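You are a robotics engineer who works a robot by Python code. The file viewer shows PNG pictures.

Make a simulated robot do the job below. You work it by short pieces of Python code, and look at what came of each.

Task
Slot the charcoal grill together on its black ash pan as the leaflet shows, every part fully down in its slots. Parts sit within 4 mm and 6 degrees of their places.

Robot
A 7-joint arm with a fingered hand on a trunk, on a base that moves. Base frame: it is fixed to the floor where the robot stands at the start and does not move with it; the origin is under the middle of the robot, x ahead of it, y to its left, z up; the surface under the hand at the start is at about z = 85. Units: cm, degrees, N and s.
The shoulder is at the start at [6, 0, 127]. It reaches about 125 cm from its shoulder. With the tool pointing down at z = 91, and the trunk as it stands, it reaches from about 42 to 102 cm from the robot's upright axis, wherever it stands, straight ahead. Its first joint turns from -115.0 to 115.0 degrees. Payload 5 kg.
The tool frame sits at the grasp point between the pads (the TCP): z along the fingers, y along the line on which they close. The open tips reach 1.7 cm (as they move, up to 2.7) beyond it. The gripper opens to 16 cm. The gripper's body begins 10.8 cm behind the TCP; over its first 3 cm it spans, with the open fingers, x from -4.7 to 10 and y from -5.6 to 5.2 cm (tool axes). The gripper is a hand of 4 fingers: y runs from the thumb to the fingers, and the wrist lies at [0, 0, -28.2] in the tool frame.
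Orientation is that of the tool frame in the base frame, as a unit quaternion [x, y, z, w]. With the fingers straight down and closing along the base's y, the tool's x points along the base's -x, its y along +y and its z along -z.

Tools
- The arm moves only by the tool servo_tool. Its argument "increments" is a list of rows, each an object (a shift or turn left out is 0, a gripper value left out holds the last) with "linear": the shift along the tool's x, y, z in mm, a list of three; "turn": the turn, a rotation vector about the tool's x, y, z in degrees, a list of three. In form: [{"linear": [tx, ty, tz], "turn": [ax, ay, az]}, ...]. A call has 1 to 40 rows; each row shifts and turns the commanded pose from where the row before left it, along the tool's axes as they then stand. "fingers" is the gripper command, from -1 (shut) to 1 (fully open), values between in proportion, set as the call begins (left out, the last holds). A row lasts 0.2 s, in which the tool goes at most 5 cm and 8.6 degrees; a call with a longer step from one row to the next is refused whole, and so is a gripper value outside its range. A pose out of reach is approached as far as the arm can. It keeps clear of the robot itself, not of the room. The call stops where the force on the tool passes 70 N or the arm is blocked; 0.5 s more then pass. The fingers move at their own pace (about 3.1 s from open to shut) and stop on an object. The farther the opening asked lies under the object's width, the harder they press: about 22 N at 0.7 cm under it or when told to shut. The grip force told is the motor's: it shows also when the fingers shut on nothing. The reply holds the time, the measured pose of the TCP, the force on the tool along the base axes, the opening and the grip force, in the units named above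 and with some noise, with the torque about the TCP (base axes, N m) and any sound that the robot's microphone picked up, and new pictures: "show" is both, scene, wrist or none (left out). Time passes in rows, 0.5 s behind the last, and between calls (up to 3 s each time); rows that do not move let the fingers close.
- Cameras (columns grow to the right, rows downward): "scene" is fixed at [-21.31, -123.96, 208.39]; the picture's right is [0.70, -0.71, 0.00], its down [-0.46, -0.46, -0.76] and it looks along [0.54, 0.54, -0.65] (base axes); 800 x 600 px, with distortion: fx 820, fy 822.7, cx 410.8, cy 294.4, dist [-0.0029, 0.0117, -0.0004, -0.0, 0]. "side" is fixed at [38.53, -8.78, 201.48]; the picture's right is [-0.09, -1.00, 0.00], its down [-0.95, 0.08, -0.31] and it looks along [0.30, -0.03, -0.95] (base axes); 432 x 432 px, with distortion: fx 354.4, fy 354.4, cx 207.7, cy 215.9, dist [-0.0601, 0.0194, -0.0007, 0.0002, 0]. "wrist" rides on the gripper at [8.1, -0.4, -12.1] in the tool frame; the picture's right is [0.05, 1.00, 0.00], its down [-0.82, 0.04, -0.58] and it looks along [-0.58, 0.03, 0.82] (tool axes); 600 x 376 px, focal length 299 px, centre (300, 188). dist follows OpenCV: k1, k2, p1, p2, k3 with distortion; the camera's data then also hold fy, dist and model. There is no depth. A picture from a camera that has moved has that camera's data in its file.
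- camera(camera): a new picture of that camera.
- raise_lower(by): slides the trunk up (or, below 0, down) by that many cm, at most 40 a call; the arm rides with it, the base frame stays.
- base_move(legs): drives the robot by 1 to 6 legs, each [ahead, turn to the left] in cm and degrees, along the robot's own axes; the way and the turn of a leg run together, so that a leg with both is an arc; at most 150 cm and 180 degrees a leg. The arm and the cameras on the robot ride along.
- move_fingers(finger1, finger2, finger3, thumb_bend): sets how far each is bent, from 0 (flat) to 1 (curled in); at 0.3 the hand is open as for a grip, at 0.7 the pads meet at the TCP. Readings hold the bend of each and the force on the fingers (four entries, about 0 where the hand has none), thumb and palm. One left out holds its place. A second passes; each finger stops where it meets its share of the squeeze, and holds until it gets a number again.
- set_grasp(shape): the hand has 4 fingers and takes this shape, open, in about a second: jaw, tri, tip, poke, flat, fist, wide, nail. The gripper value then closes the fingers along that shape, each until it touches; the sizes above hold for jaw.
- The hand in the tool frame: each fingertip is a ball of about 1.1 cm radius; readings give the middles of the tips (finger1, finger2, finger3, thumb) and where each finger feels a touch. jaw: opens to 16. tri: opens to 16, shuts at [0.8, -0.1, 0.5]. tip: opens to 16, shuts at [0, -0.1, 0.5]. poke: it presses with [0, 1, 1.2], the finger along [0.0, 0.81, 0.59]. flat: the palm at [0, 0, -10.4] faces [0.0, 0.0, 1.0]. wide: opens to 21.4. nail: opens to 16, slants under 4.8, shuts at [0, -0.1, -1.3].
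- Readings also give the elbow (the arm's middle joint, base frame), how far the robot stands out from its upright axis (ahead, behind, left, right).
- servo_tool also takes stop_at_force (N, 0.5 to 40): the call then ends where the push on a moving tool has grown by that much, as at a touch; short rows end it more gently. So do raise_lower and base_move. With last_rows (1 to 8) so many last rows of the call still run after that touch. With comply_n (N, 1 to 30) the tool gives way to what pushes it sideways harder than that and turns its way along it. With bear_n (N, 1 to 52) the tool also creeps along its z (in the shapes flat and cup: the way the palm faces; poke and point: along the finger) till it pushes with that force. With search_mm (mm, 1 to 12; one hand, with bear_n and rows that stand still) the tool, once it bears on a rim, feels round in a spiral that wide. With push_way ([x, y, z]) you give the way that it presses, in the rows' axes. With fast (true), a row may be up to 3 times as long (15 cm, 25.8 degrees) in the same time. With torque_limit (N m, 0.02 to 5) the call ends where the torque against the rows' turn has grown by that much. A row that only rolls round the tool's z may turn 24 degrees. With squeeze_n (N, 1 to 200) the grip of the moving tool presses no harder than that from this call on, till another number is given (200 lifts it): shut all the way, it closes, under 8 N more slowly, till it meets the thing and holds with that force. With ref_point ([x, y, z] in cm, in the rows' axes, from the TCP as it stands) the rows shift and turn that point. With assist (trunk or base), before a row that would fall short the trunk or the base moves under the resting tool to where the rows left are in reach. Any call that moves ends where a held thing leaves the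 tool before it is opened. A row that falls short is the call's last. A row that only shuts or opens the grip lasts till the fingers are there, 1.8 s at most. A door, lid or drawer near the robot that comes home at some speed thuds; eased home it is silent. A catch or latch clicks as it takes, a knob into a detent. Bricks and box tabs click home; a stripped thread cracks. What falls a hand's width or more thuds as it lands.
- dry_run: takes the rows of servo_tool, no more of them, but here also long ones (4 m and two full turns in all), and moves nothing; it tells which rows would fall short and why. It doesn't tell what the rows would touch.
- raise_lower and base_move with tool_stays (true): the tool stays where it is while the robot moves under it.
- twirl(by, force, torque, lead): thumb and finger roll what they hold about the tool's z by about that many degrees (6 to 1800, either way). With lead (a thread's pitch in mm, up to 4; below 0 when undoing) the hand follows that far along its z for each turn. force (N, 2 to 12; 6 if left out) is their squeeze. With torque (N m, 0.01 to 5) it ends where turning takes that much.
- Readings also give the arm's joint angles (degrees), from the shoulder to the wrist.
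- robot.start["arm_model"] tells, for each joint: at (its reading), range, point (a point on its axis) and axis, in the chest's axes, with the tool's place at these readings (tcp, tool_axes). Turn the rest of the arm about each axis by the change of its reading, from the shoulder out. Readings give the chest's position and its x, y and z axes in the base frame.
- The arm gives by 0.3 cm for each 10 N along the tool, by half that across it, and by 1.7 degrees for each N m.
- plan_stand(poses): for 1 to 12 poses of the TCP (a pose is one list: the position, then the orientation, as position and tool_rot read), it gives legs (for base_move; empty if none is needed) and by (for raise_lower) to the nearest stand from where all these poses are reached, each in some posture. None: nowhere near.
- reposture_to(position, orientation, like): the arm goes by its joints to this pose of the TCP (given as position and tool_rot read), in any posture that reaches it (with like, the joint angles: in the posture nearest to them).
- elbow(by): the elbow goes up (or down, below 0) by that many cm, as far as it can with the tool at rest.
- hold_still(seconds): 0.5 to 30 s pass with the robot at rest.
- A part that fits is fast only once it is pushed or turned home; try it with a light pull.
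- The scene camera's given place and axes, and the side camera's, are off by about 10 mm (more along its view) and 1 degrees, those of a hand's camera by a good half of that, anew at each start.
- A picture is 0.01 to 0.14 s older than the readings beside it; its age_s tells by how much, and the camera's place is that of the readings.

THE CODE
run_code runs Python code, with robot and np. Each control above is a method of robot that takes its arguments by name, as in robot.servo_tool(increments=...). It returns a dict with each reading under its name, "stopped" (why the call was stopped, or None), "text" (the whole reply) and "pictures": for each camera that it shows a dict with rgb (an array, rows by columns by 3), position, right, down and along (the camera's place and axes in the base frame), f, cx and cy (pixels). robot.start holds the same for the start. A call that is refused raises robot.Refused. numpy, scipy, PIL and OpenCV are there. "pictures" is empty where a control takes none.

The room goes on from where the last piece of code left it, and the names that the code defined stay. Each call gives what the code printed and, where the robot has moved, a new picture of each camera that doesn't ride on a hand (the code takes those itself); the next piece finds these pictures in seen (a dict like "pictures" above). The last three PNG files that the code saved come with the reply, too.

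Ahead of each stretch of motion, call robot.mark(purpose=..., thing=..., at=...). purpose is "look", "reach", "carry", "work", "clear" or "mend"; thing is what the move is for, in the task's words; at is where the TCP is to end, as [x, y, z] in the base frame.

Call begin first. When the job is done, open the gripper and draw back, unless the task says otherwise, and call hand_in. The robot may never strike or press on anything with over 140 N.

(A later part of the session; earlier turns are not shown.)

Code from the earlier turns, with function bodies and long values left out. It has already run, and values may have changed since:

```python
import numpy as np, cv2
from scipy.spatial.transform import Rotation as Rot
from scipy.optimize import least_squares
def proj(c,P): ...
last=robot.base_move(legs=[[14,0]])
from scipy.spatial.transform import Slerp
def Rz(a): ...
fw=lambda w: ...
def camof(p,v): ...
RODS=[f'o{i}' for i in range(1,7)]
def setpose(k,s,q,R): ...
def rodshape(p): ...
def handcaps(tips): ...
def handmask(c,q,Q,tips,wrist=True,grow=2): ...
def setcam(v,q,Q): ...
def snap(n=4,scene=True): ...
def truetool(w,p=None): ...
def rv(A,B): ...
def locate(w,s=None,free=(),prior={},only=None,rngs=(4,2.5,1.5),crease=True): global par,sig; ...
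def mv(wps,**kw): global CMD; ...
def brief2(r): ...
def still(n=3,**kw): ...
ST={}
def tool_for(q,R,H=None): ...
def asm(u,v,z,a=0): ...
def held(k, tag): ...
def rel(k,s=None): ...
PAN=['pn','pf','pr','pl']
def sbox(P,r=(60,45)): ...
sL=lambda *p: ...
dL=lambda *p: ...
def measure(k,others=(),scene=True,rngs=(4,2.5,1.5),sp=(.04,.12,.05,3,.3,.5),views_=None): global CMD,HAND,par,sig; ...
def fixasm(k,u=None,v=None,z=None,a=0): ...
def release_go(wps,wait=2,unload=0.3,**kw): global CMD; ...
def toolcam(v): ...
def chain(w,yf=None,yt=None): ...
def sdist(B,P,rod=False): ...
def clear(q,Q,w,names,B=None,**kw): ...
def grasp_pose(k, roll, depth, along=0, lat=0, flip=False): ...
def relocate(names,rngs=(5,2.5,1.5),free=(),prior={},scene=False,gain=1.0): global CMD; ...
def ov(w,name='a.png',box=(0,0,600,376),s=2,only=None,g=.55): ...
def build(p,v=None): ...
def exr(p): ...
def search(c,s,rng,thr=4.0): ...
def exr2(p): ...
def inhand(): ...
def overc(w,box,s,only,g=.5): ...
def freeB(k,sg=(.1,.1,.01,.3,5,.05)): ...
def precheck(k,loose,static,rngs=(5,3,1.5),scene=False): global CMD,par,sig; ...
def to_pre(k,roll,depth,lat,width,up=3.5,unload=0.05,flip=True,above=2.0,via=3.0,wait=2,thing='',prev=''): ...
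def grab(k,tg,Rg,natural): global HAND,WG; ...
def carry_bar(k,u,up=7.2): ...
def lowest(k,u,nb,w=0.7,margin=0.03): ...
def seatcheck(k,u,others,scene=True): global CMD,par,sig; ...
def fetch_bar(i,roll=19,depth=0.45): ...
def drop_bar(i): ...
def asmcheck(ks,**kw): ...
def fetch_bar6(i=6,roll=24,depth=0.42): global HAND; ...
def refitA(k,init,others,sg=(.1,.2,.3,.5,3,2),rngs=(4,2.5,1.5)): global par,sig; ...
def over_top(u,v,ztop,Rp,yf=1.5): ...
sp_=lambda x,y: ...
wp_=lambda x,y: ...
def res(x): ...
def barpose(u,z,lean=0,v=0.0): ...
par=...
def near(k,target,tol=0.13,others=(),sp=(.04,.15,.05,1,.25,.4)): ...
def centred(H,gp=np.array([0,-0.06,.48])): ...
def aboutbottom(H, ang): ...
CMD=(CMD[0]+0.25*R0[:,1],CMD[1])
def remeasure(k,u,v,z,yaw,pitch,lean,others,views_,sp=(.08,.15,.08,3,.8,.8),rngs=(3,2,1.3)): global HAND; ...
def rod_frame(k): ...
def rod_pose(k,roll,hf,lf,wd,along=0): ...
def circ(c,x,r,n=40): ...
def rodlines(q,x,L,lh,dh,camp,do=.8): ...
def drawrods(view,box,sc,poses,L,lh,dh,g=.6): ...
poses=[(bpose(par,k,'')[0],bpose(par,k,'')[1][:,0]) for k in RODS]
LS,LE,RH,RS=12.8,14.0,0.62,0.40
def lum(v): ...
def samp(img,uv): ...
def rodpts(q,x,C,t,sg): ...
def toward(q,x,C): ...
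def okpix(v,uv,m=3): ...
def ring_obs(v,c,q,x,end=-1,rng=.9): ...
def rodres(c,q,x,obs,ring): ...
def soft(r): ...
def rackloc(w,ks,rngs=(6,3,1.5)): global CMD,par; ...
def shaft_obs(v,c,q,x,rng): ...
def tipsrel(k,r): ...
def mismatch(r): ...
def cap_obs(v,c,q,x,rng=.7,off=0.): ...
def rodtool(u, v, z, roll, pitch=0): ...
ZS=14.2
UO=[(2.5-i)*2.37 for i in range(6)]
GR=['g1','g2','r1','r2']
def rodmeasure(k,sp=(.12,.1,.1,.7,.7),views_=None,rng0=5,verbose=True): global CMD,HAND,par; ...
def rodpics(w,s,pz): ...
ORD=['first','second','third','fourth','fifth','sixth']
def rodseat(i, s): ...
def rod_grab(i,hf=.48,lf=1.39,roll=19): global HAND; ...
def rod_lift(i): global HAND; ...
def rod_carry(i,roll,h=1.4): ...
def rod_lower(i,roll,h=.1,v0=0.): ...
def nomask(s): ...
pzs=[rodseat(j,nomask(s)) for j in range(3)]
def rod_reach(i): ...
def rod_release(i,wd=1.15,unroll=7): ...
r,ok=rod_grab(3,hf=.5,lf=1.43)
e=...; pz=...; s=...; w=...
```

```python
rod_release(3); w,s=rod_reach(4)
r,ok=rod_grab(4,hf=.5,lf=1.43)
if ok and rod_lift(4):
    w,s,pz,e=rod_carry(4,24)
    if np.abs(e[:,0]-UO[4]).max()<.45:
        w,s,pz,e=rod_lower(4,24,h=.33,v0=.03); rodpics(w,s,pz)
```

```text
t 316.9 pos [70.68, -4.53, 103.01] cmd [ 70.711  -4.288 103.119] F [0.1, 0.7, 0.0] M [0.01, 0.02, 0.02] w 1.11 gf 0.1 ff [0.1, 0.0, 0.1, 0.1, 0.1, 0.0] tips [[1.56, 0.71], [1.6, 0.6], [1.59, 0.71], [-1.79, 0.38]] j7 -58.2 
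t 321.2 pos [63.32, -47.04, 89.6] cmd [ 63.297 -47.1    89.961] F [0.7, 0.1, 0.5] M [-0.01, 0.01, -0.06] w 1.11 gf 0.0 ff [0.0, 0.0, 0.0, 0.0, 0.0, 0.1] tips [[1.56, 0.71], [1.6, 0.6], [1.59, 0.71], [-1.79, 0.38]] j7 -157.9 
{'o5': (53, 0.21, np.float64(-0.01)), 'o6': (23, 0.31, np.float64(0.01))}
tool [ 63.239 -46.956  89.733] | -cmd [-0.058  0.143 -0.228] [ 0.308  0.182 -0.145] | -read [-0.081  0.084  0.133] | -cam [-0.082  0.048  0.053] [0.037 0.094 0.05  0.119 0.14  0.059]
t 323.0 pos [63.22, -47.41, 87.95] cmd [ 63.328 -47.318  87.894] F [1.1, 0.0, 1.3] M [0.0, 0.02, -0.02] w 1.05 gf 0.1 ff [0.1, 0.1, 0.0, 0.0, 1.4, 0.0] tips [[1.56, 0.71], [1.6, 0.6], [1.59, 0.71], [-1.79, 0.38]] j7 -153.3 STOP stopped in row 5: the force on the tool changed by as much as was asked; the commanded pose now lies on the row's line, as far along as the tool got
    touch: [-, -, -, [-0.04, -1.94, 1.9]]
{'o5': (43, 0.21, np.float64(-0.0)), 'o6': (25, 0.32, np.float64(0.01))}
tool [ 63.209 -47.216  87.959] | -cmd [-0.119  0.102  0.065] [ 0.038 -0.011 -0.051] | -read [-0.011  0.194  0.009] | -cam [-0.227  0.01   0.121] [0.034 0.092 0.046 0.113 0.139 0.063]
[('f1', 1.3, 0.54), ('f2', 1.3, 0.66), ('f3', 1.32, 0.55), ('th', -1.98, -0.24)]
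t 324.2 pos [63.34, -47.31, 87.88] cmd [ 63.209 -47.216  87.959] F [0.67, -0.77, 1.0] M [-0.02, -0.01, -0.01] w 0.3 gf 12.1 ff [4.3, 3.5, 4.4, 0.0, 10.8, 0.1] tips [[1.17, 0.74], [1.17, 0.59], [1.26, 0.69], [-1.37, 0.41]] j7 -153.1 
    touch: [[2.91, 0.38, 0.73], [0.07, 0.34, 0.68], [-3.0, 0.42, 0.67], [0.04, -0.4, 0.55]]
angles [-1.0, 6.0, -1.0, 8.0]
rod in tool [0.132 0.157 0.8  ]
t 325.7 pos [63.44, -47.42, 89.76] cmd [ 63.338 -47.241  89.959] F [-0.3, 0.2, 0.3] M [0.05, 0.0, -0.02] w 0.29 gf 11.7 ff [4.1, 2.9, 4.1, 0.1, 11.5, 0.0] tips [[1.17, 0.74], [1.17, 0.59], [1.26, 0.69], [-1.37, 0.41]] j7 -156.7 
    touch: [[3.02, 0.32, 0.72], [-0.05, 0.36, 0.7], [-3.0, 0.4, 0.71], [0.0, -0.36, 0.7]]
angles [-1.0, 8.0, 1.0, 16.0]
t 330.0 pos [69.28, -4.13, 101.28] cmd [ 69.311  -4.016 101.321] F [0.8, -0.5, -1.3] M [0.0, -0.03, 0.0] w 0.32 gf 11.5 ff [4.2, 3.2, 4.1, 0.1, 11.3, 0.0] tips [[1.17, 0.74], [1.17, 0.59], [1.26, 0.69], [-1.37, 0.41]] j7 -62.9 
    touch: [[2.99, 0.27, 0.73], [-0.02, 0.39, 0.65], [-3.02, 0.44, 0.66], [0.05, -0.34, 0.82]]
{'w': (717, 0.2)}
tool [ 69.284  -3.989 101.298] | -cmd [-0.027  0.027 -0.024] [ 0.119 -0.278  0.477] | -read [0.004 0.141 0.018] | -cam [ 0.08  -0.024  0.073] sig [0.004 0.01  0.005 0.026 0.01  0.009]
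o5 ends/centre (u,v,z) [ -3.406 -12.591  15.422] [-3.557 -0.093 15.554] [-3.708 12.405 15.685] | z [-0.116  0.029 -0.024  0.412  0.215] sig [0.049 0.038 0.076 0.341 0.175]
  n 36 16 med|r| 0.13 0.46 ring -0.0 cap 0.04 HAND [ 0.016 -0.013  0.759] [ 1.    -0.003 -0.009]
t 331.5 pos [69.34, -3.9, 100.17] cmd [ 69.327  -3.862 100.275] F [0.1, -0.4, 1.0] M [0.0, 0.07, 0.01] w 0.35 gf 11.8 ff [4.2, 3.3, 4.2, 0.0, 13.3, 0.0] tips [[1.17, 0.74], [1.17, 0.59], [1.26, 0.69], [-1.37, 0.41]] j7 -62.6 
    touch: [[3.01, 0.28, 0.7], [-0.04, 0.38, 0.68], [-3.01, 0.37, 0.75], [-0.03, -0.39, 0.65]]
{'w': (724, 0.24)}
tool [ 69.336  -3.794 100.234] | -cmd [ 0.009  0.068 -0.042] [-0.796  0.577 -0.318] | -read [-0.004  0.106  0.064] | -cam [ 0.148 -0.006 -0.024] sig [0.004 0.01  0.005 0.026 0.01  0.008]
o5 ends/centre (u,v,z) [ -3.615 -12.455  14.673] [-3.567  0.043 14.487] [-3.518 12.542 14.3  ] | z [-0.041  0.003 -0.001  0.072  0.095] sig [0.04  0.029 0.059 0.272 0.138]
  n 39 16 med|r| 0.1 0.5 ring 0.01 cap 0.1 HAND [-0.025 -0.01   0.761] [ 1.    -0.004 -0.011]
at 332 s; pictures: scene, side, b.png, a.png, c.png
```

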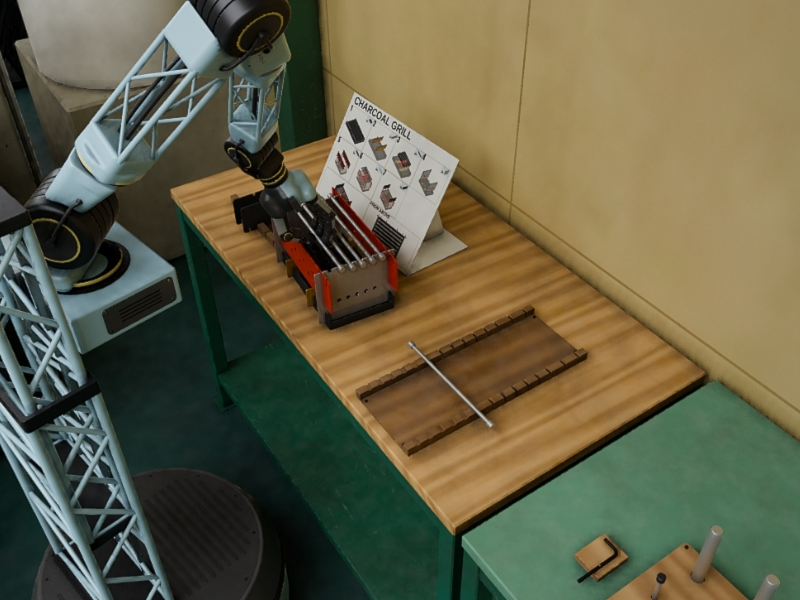

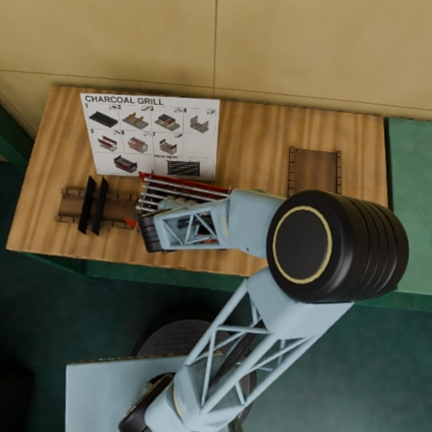

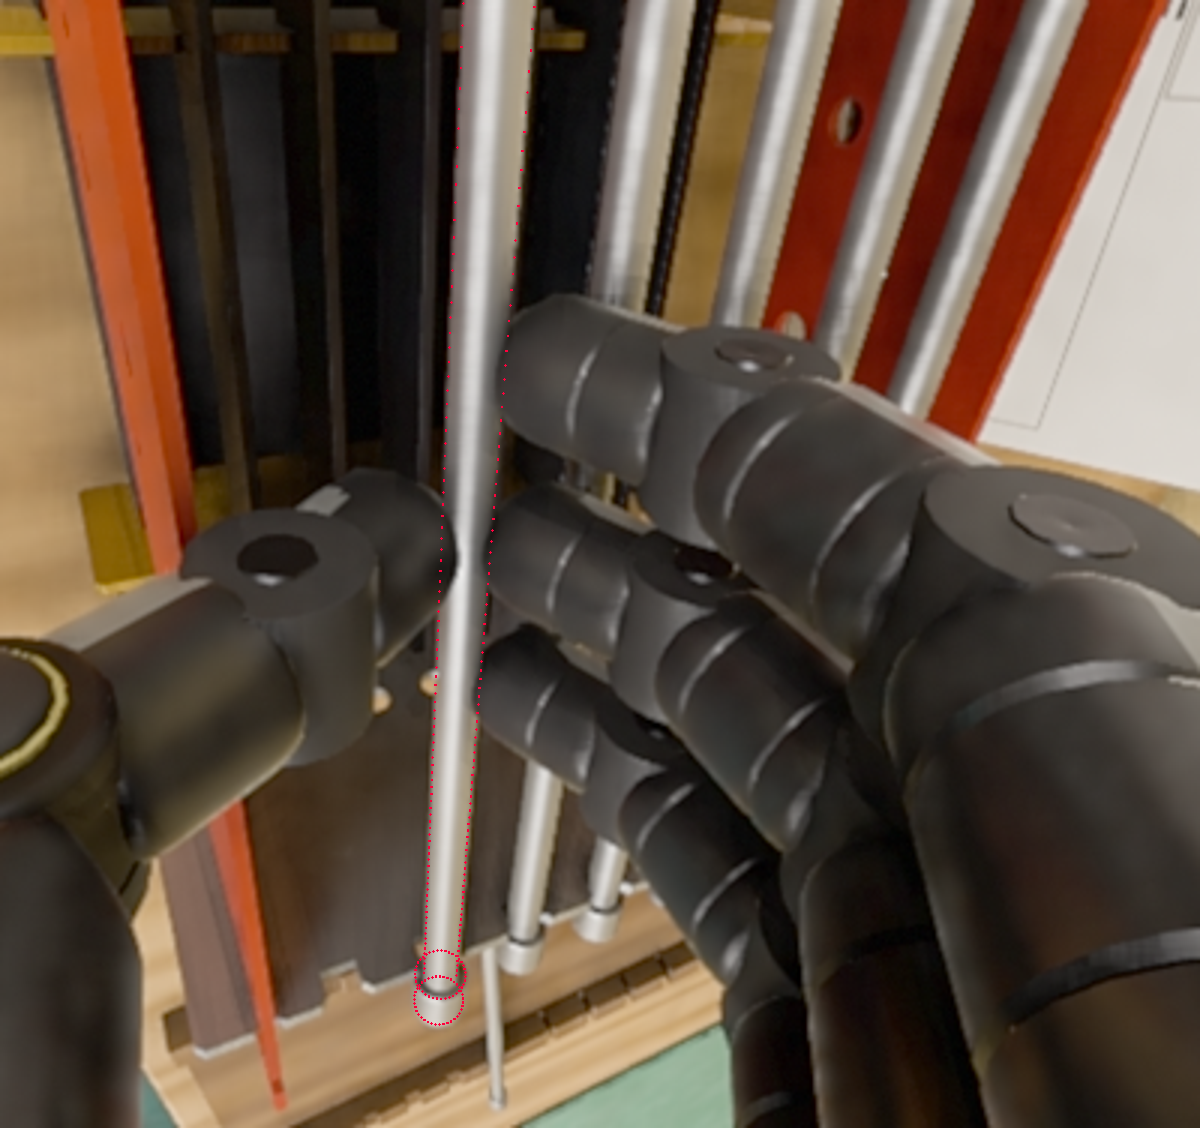

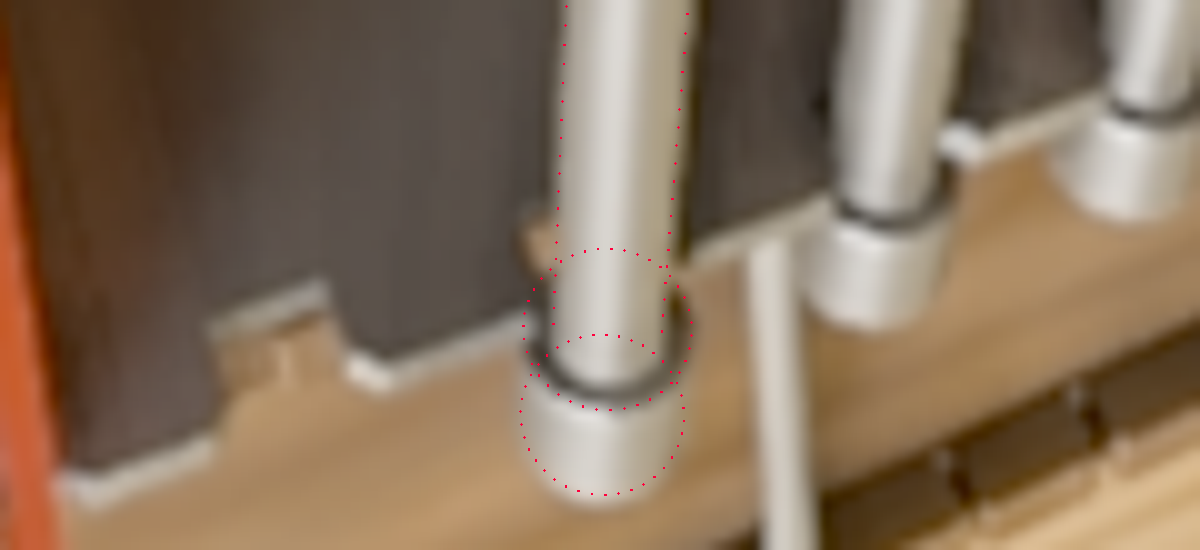

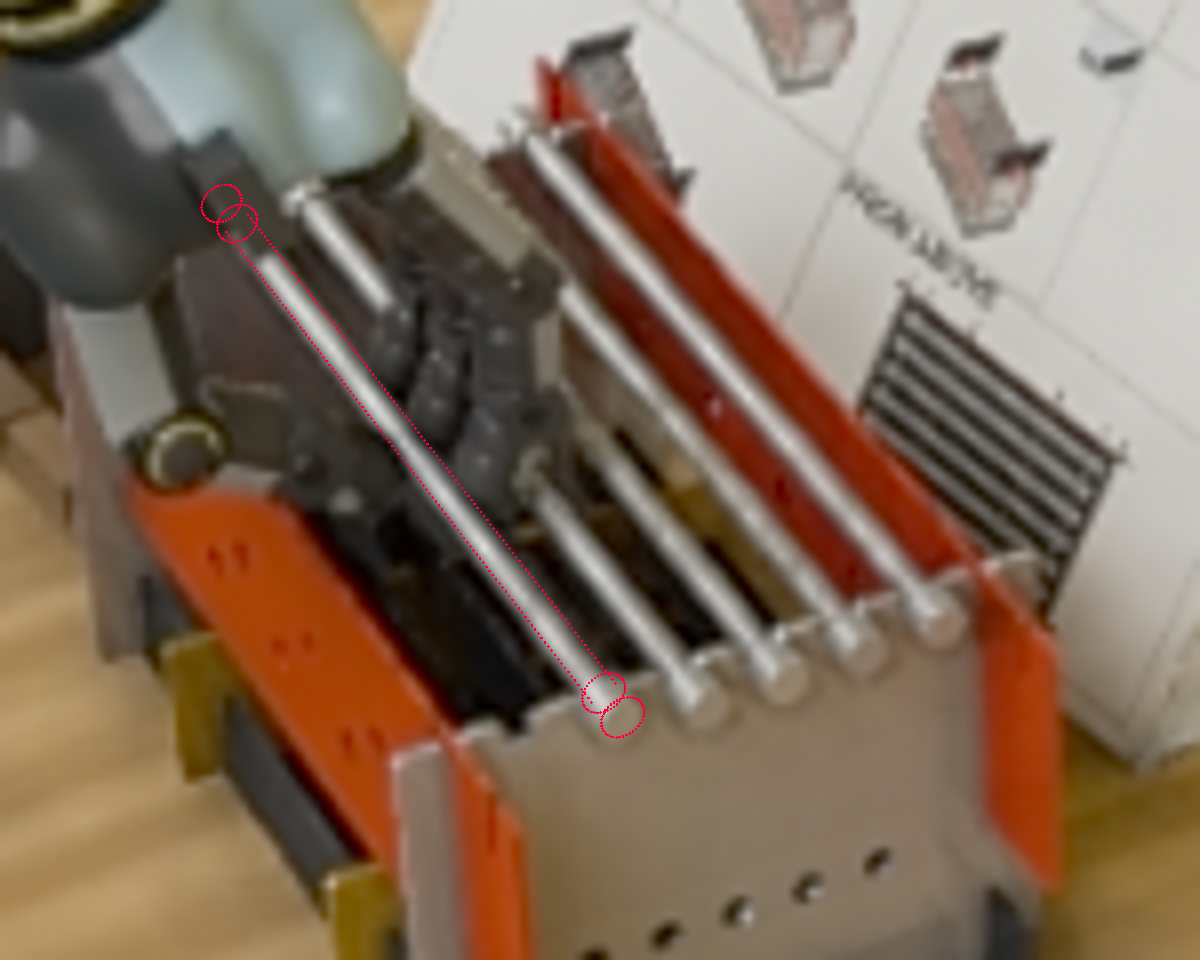

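```python
r=rod_release(4,wd=1.05,unroll=6)
print(r['joint_angles'] if 'joint_angles' in r else [k for k in r], r.get('elbow'))
w,s=snap(12)
locate(w,None,[],{},PAN+GR+['y1','y2','F'],(4,2.5,1.5))
def rodcheck(i,w,s,z0=(0,0,0)):
    # seat of a placed rod from both cameras: heights of the ends, v shift; u is held near the notch
    cw,cs=camof(par,w),camof(par,s); s2=nomask(s) if s.get('nomask',False) else s
    def P(z):
        a=asm(UO[i]+z[3],-12.5+z[2],ZS+z[0])[0]; b=asm(UO[i]+z[4],12.5+z[2],ZS+z[1])[0]; x=(b-a)/np.linalg.norm(b-a); return (a+b)/2,x
    z=np.r_[z0,0,0].astype(float)
    for rng in(4,2.,1.3):
        ow,rg=shaft_obs(w,cw,*P(z),rng),ring_obs(w,cw,*P(z)); o=shaft_obs(s2,cs,*P(z),min(rng,2)); cp=cap_obs(s,cs,*P(z),off=.10)
        def f(z):
            b,x=P(z); rr=[soft(rodres(cw,b,x,ow,rg)),soft(rodres(cs,b,x,o,None)*1.2),z/[1,1,1,.04,.04]]
            if cp is not None: rr.append([(proj(cs,(b-LE*x+RH*toward(b,x,np.array(cs['position'])))[None])[0]-cp[0])@cp[1]/.4])
            return np.concatenate(rr)
        S=least_squares(f,z); z=S.x
    print(RODS[i],'above seat (-v,+v), v shift, du',z.round(2),'sig',np.sqrt(np.diag(np.linalg.inv(S.jac.T@S.jac)))[:3].round(2),len(ow),len(o),rg is not None); return P(z)
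pzs=[rodcheck(j,w,s) for j in range(5)]
drawrods(s,(265,180,415,300),8,pzs,28.0,1.2,1.24).save('/tmp/c.png')
drawrods(w,(150,0,550,376),3,pzs,28.0,1.2,1.24).save('/tmp/b.png')
drawrods(w,(230,255,380,330),8,[],28.0,1.2,1.24).save('/tmp/a.png')
```

```text
t 334.0 pos [68.69, -3.81, 103.54] cmd [ 68.732  -3.57  103.499] F [0.4, -0.6, 0.4] M [0.0, 0.01, 0.0] w 1.15 gf 0.0 ff [0.0, 0.0, 0.0, 0.0, 0.1, 0.0] tips [[1.63, 0.59], [1.56, 0.65], [1.6, 0.65], [-1.81, 0.41]] j7 -81.0 
['stopped', 'text', 'time_s', 'position', 'tool_rot', 'force', 'moment', 'gripper_width', 'gripper_force', 'shape', 'bend', 'finger forces', 'fingertips', 'joint angles', 'elbow', "joints allow a turn about the tool's z of", 'trunk travel left (down, up)', 'robot x, y, heading', 'stands out', 'chest position', 'chest axes', 'pictures'] [41.2, -20.08, 167.51]
{'w': (668, 0.25)}
tool [ 68.653  -3.676 103.587] | -cmd [-0.08  -0.106  0.088] [ 0.446 -0.526  0.113] | -read [-0.037  0.134  0.047] | -cam [0.079 0.005 0.106] sig [0.006 0.015 0.007 0.036 0.015 0.011]
o1 above seat (-v,+v), v shift, du [ 0.13  0.08 -0.15 -0.01 -0.02] sig [0.08 0.05 0.16] 19 42 False
o2 above seat (-v,+v), v shift, du [ 0.04  0.13 -0.06 -0.01 -0.01] sig [0.09 0.06 0.16] 16 32 False
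o3 above seat (-v,+v), v shift, du [-0.11  0.12 -0.01 -0.01 -0.  ] sig [0.1  0.07 0.17] 15 27 False
o4 above seat (-v,+v), v shift, du [-0.01  0.11 -0.05  0.03  0.  ] sig [0.04 0.09 0.06] 19 25 True
o5 above seat (-v,+v), v shift, du [-0.04 -0.07  0.01  0.03  0.04] sig [0.04 0.12 0.07] 52 31 True
at 334 s; pictures: scene, side, c.png, b.png, a.png
```

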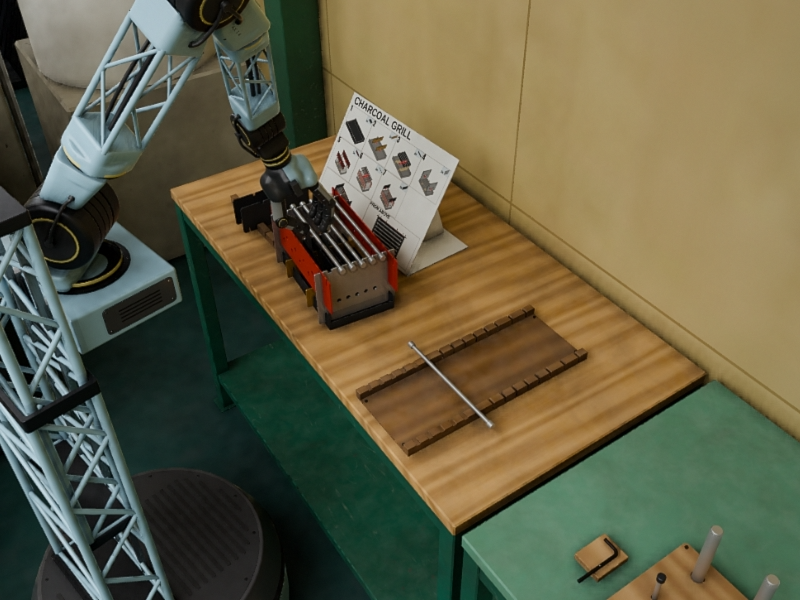

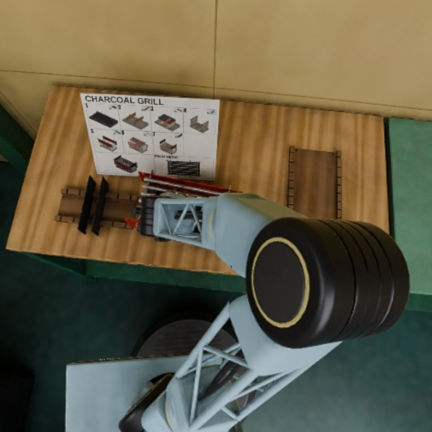

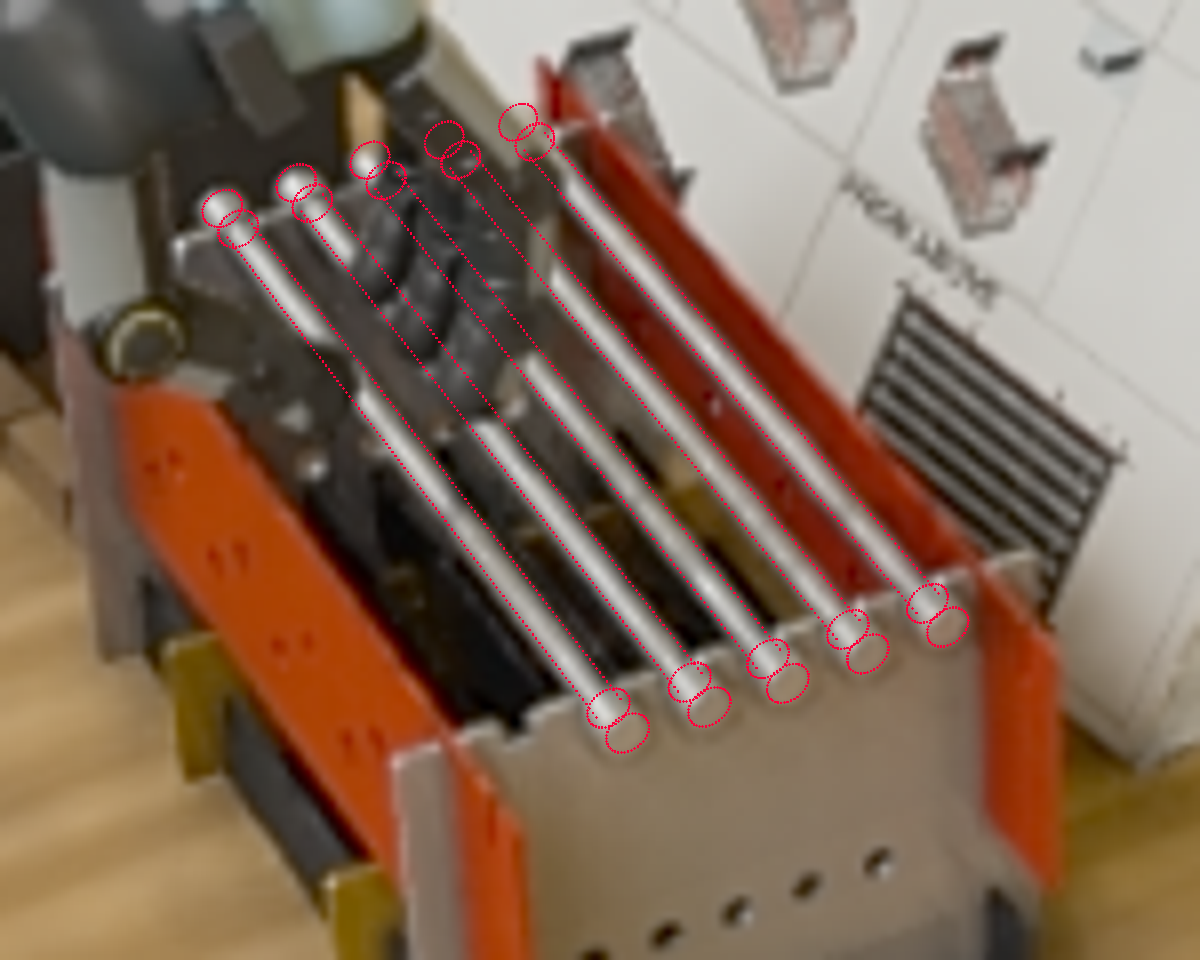

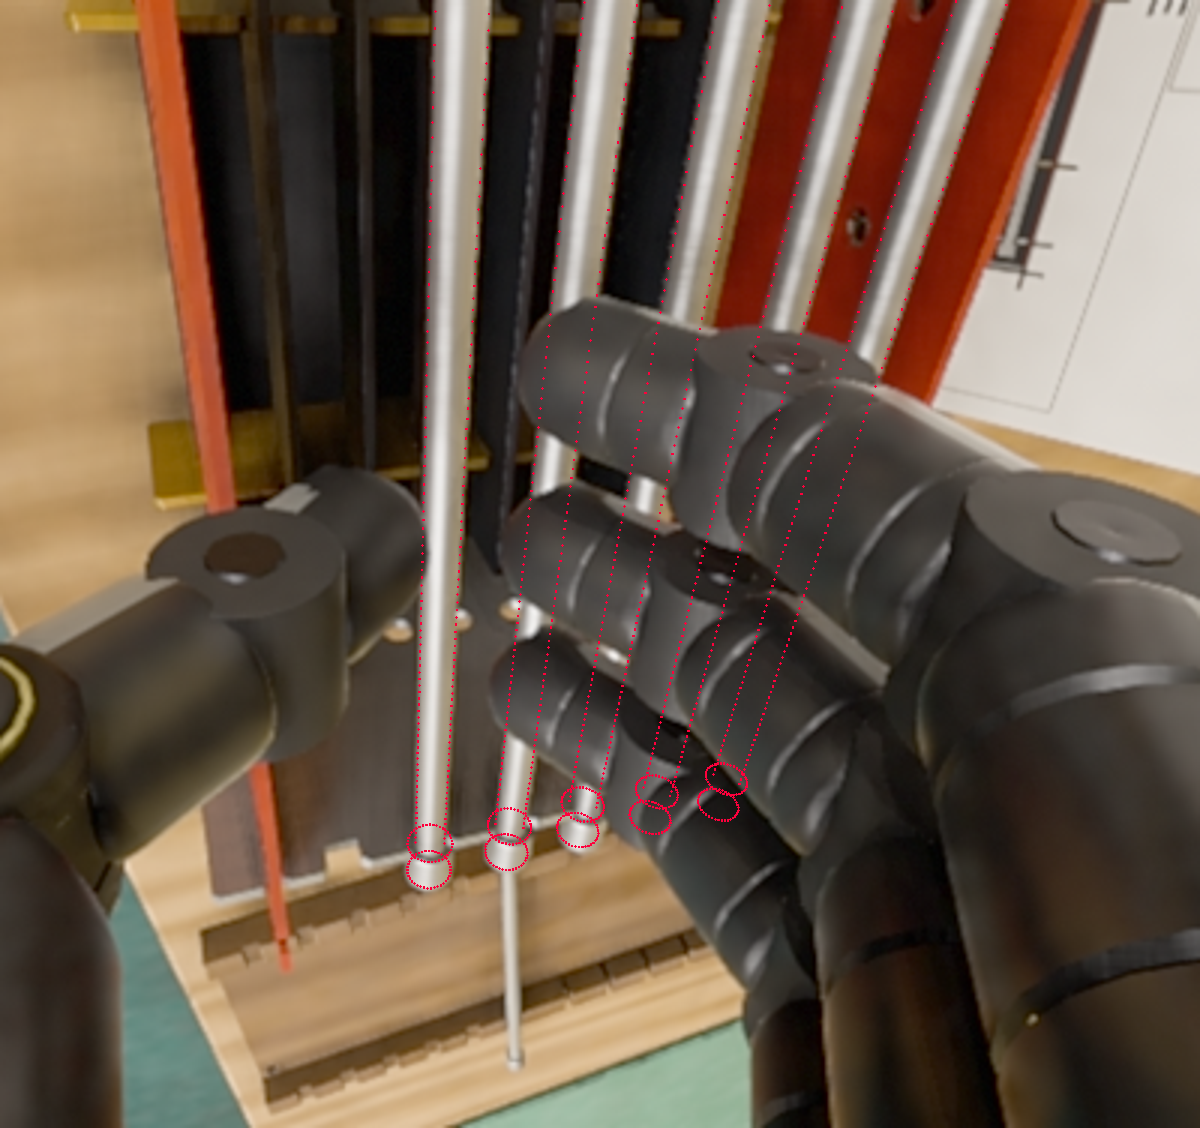

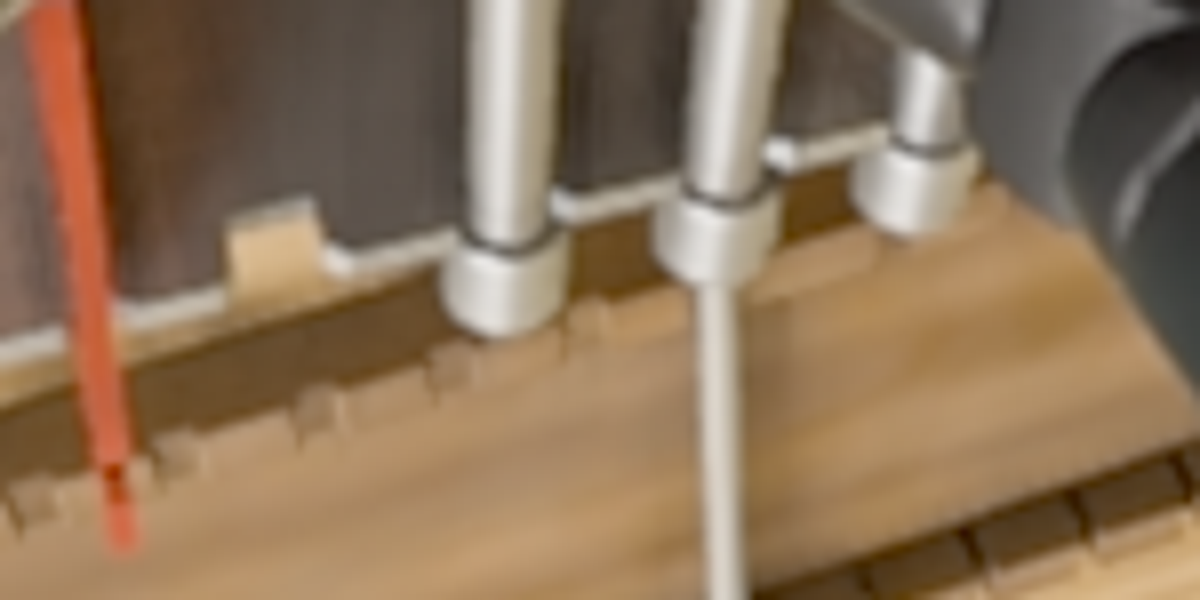

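```python
print(r['joint angles'])
k='o6'; tg,Rg=rod_pose(k,7,.27,1.85,1.6)
print(Rg.T@(rod_frame(k)[0]-tg))
robot.mark(purpose='reach',thing='sixth grate rod',at=[float(x) for x in tg])
pm=np.r_[(CMD[0][:2]*0.35+tg[:2]*0.65),104.3]
Rh=Slerp([0,1],Rot.from_matrix([CMD[1],Rg]))(.5).as_matrix()
wps=[(np.r_[CMD[0][:2]*.8+tg[:2]*.2+[1,0],pm[2]],Rh),(pm,Rg),(tg+[0,0,6],Rg),(tg+[0,0,2.2],Rg)]
d=mv(wps,v=3.5,blend=5,dry=True); assert 'every row' in d['text'],d['text']
r=mv(wps,v=3.5,blend=5,fingers=fw(1.6)); print(r['joint angles'])
w,s=snap(12); rackloc(w,['o6'])
drawrods(w,(150,0,550,376),3,poses[5:],28.0,1.2,1.24).save('/tmp/b.png')
```

```text
[51.1, 32.8, 56.9, 141.0, 89.4, -31.7, -81.0]
[-0.     0.031  0.643]
t 338.3 pos [66.39, -47.56, 89.44] cmd [ 66.278 -47.66   90.088] F [-1.0, -0.2, -0.6] M [-0.01, -0.03, -0.01] w 1.58 gf 0.1 ff [0.0, 0.0, 0.0, 0.0, 0.0, 0.1] tips [[1.9, 0.65], [1.93, 0.57], [1.92, 0.64], [-2.01, 0.42]] j7 -165.1 
[85.5, 63.5, 51.1, 106.4, 109.8, -41.0, -165.1]
{'o6': (64, 0.3, np.float64(0.01))}
tool [ 66.241 -47.484  89.464] | -cmd [-0.037  0.177 -0.624] [ 0.628 -0.324  0.135] | -read [-0.149  0.076  0.024] | -cam [-0.178  0.107  0.101] [0.039 0.139 0.099 0.138 0.146 0.047]
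at 338 s; pictures: scene, side, b.png
```

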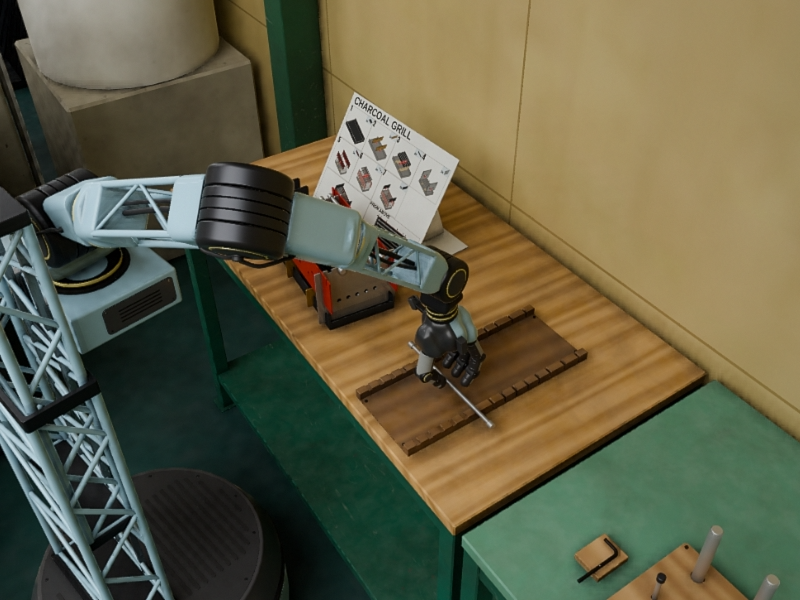

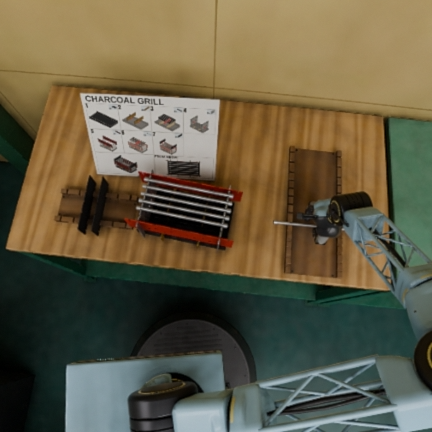

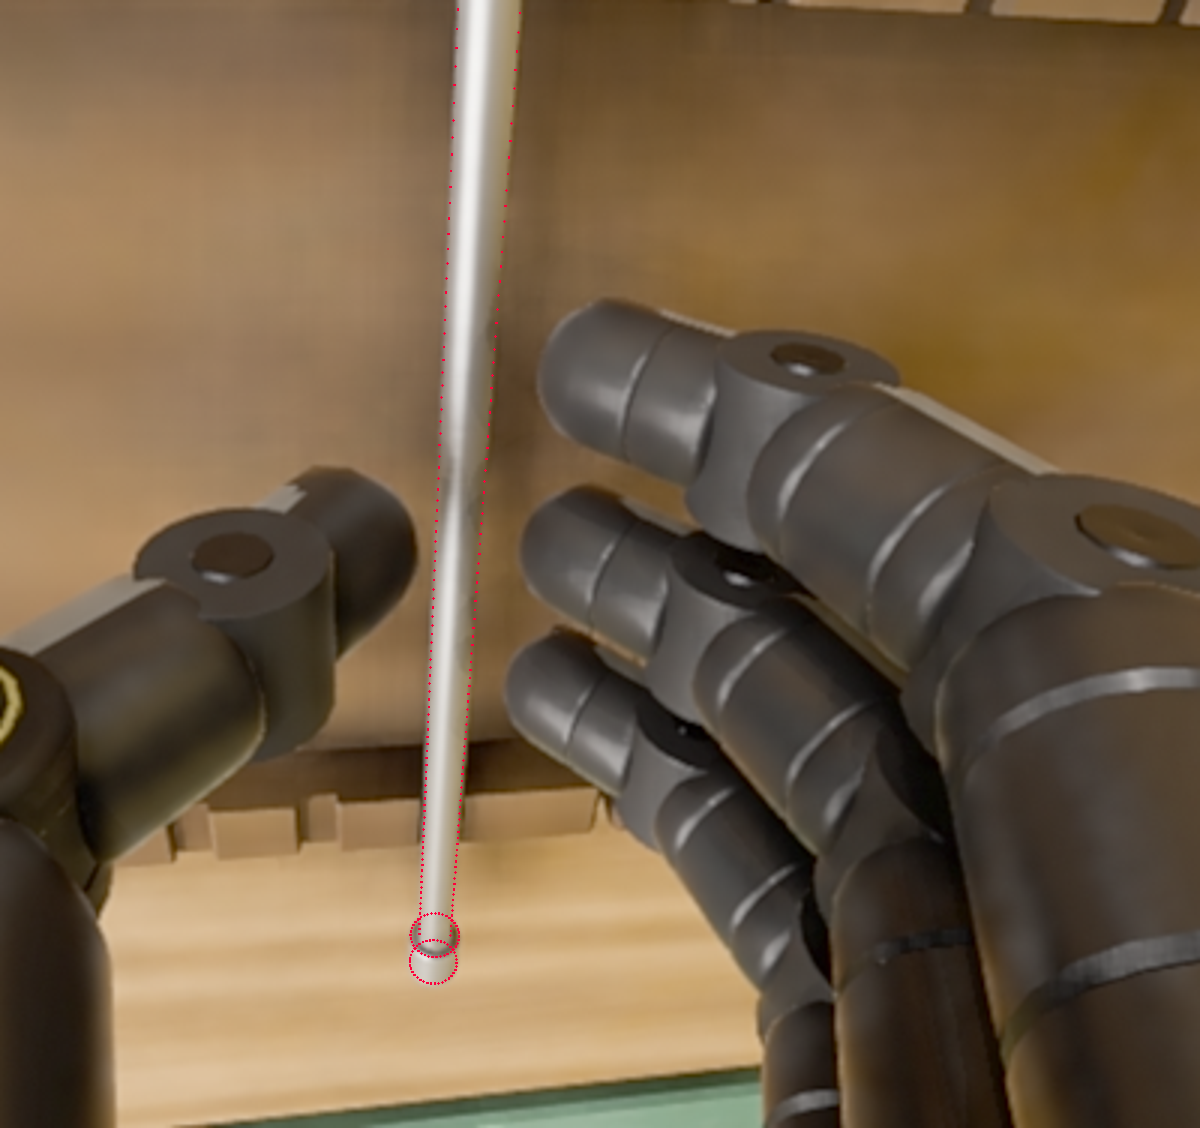

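```python
k='o6'; q0,R0=rod_frame(k); _,Rg=rod_pose(k,7,.27,1.85,1.6); tg=q0-Rg@np.array([0,-.03,.66])
r=mv([(tg+[0,0,.7],Rg),(tg,Rg)],v=0.45,blend=.3,stop_at_force=3.5)
w,s=snap(8); rackloc(w,['o6']); tipsrel(k,r)
r=still(2,fingers=-1,squeeze_n=12); A=mismatch(r); print('angles',A)
HAND=(CMD[1].T@(q0-CMD[0]),CMD[1].T@R0); print('rod in tool',HAND[0])
if None not in A and np.mean(A[:3])+A[3]<27 and rod_lift(5):
    w,s,pz,e=rod_carry(5,2,h=1.9); rodpics(w,s,pz); print(last['joint angles'],last['elbow'])
```

```text
t 339.6 pos [66.29, -47.72, 87.97] cmd [ 66.336 -47.671  87.913] F [0.3, 1.0, 0.7] M [0.04, -0.04, -0.02] w 1.58 gf 0.0 ff [0.1, 0.0, 0.1, 0.0, 0.0, 0.0] tips [[1.9, 0.65], [1.93, 0.57], [1.92, 0.64], [-2.01, 0.42]] j7 -163.9 
{'o6': (65, 0.4, np.float64(-0.0))}
tool [ 66.33  -47.756  88.007] | -cmd [-0.006 -0.084  0.094] [ 0.187 -0.    -0.056] | -read [ 0.04  -0.036  0.037] | -cam [-0.007  0.006  0.057] [0.036 0.143 0.093 0.139 0.147 0.045]
[('f1', 1.93, 0.35), ('f2', 1.94, 0.42), ('f3', 1.94, 0.34), ('th', -1.98, 0.09)]
t 340.9 pos [66.3, -47.72, 87.93] cmd [ 66.33  -47.756  88.007] F [0.14, 0.14, 0.49] M [-0.03, 0.01, 0.04] w 0.35 gf 12.1 ff [2.2, 3.8, 3.6, 0.0, 10.1, 0.0] tips [[1.24, 0.57], [1.19, 0.63], [1.18, 0.63], [-1.41, 0.44]] j7 -163.9 
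    touch: [[3.05, 0.34, 0.72], [0.0, 0.28, 0.84], [-3.08, 0.26, 0.67], [0.04, -0.39, 0.64]]
angles [9.0, 13.0, 2.0, 11.0]
rod in tool [ 0.082 -0.051  0.752]
t 342.4 pos [66.29, -47.76, 89.88] cmd [ 66.315 -47.753  90.007] F [0.0, -0.8, -1.3] M [0.07, -0.03, 0.0] w 0.24 gf 11.8 ff [3.4, 4.2, 3.6, 0.0, 11.2, 0.0] tips [[1.24, 0.57], [1.19, 0.63], [1.19, 0.67], [-1.41, 0.44]] j7 -164.8 
    touch: [[3.01, 0.35, 0.72], [-0.05, 0.26, 0.89], [-3.06, 0.35, 0.83], [0.04, -0.4, 0.61]]
angles [10.0, 16.0, 11.0, 10.0]
t 347.0 pos [67.31, -3.37, 101.83] cmd [ 67.315  -3.37  101.879] F [0.5, 0.7, -1.0] M [0.01, -0.03, 0.0] w 0.24 gf 12.2 ff [3.4, 3.9, 3.5, 0.0, 11.1, 0.0] tips [[1.24, 0.57], [1.19, 0.63], [1.1, 0.76], [-1.41, 0.44]] j7 -110.8 
    touch: [[3.07, 0.33, 0.72], [0.03, 0.22, 0.82], [-3.03, 0.29, 0.8], [0.02, -0.44, 0.7]]
{'w': (616, 0.2)}
tool [ 67.486  -3.306 101.93 ] | -cmd [0.171 0.064 0.051] [ 0.022 -0.044  0.316] | -read [0.176 0.064 0.1  ] | -cam [ 0.08  -0.066  0.193] sig [0.006 0.016 0.008 0.039 0.015 0.009]
o6 ends/centre (u,v,z) [ -5.898 -12.57   15.913] [-5.795 -0.07  16.02 ] [-5.693 12.429 16.127] | z [-0.181 -0.017 -0.131  0.456 -0.786] sig [0.046 0.009 0.082 0.37  0.051]
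  n 39 14 med|r| 0.11 0.5 ring 0.02 cap 0.01 HAND [-0.1   -0.051  0.862] [ 1.     0.013 -0.004]
[53.6, 40.6, 59.4, 132.8, 117.8, -39.6, -110.8] [43.47, -25.36, 163.57]
at 347 s; pictures: scene, side, b.png, a.png, c.png
```

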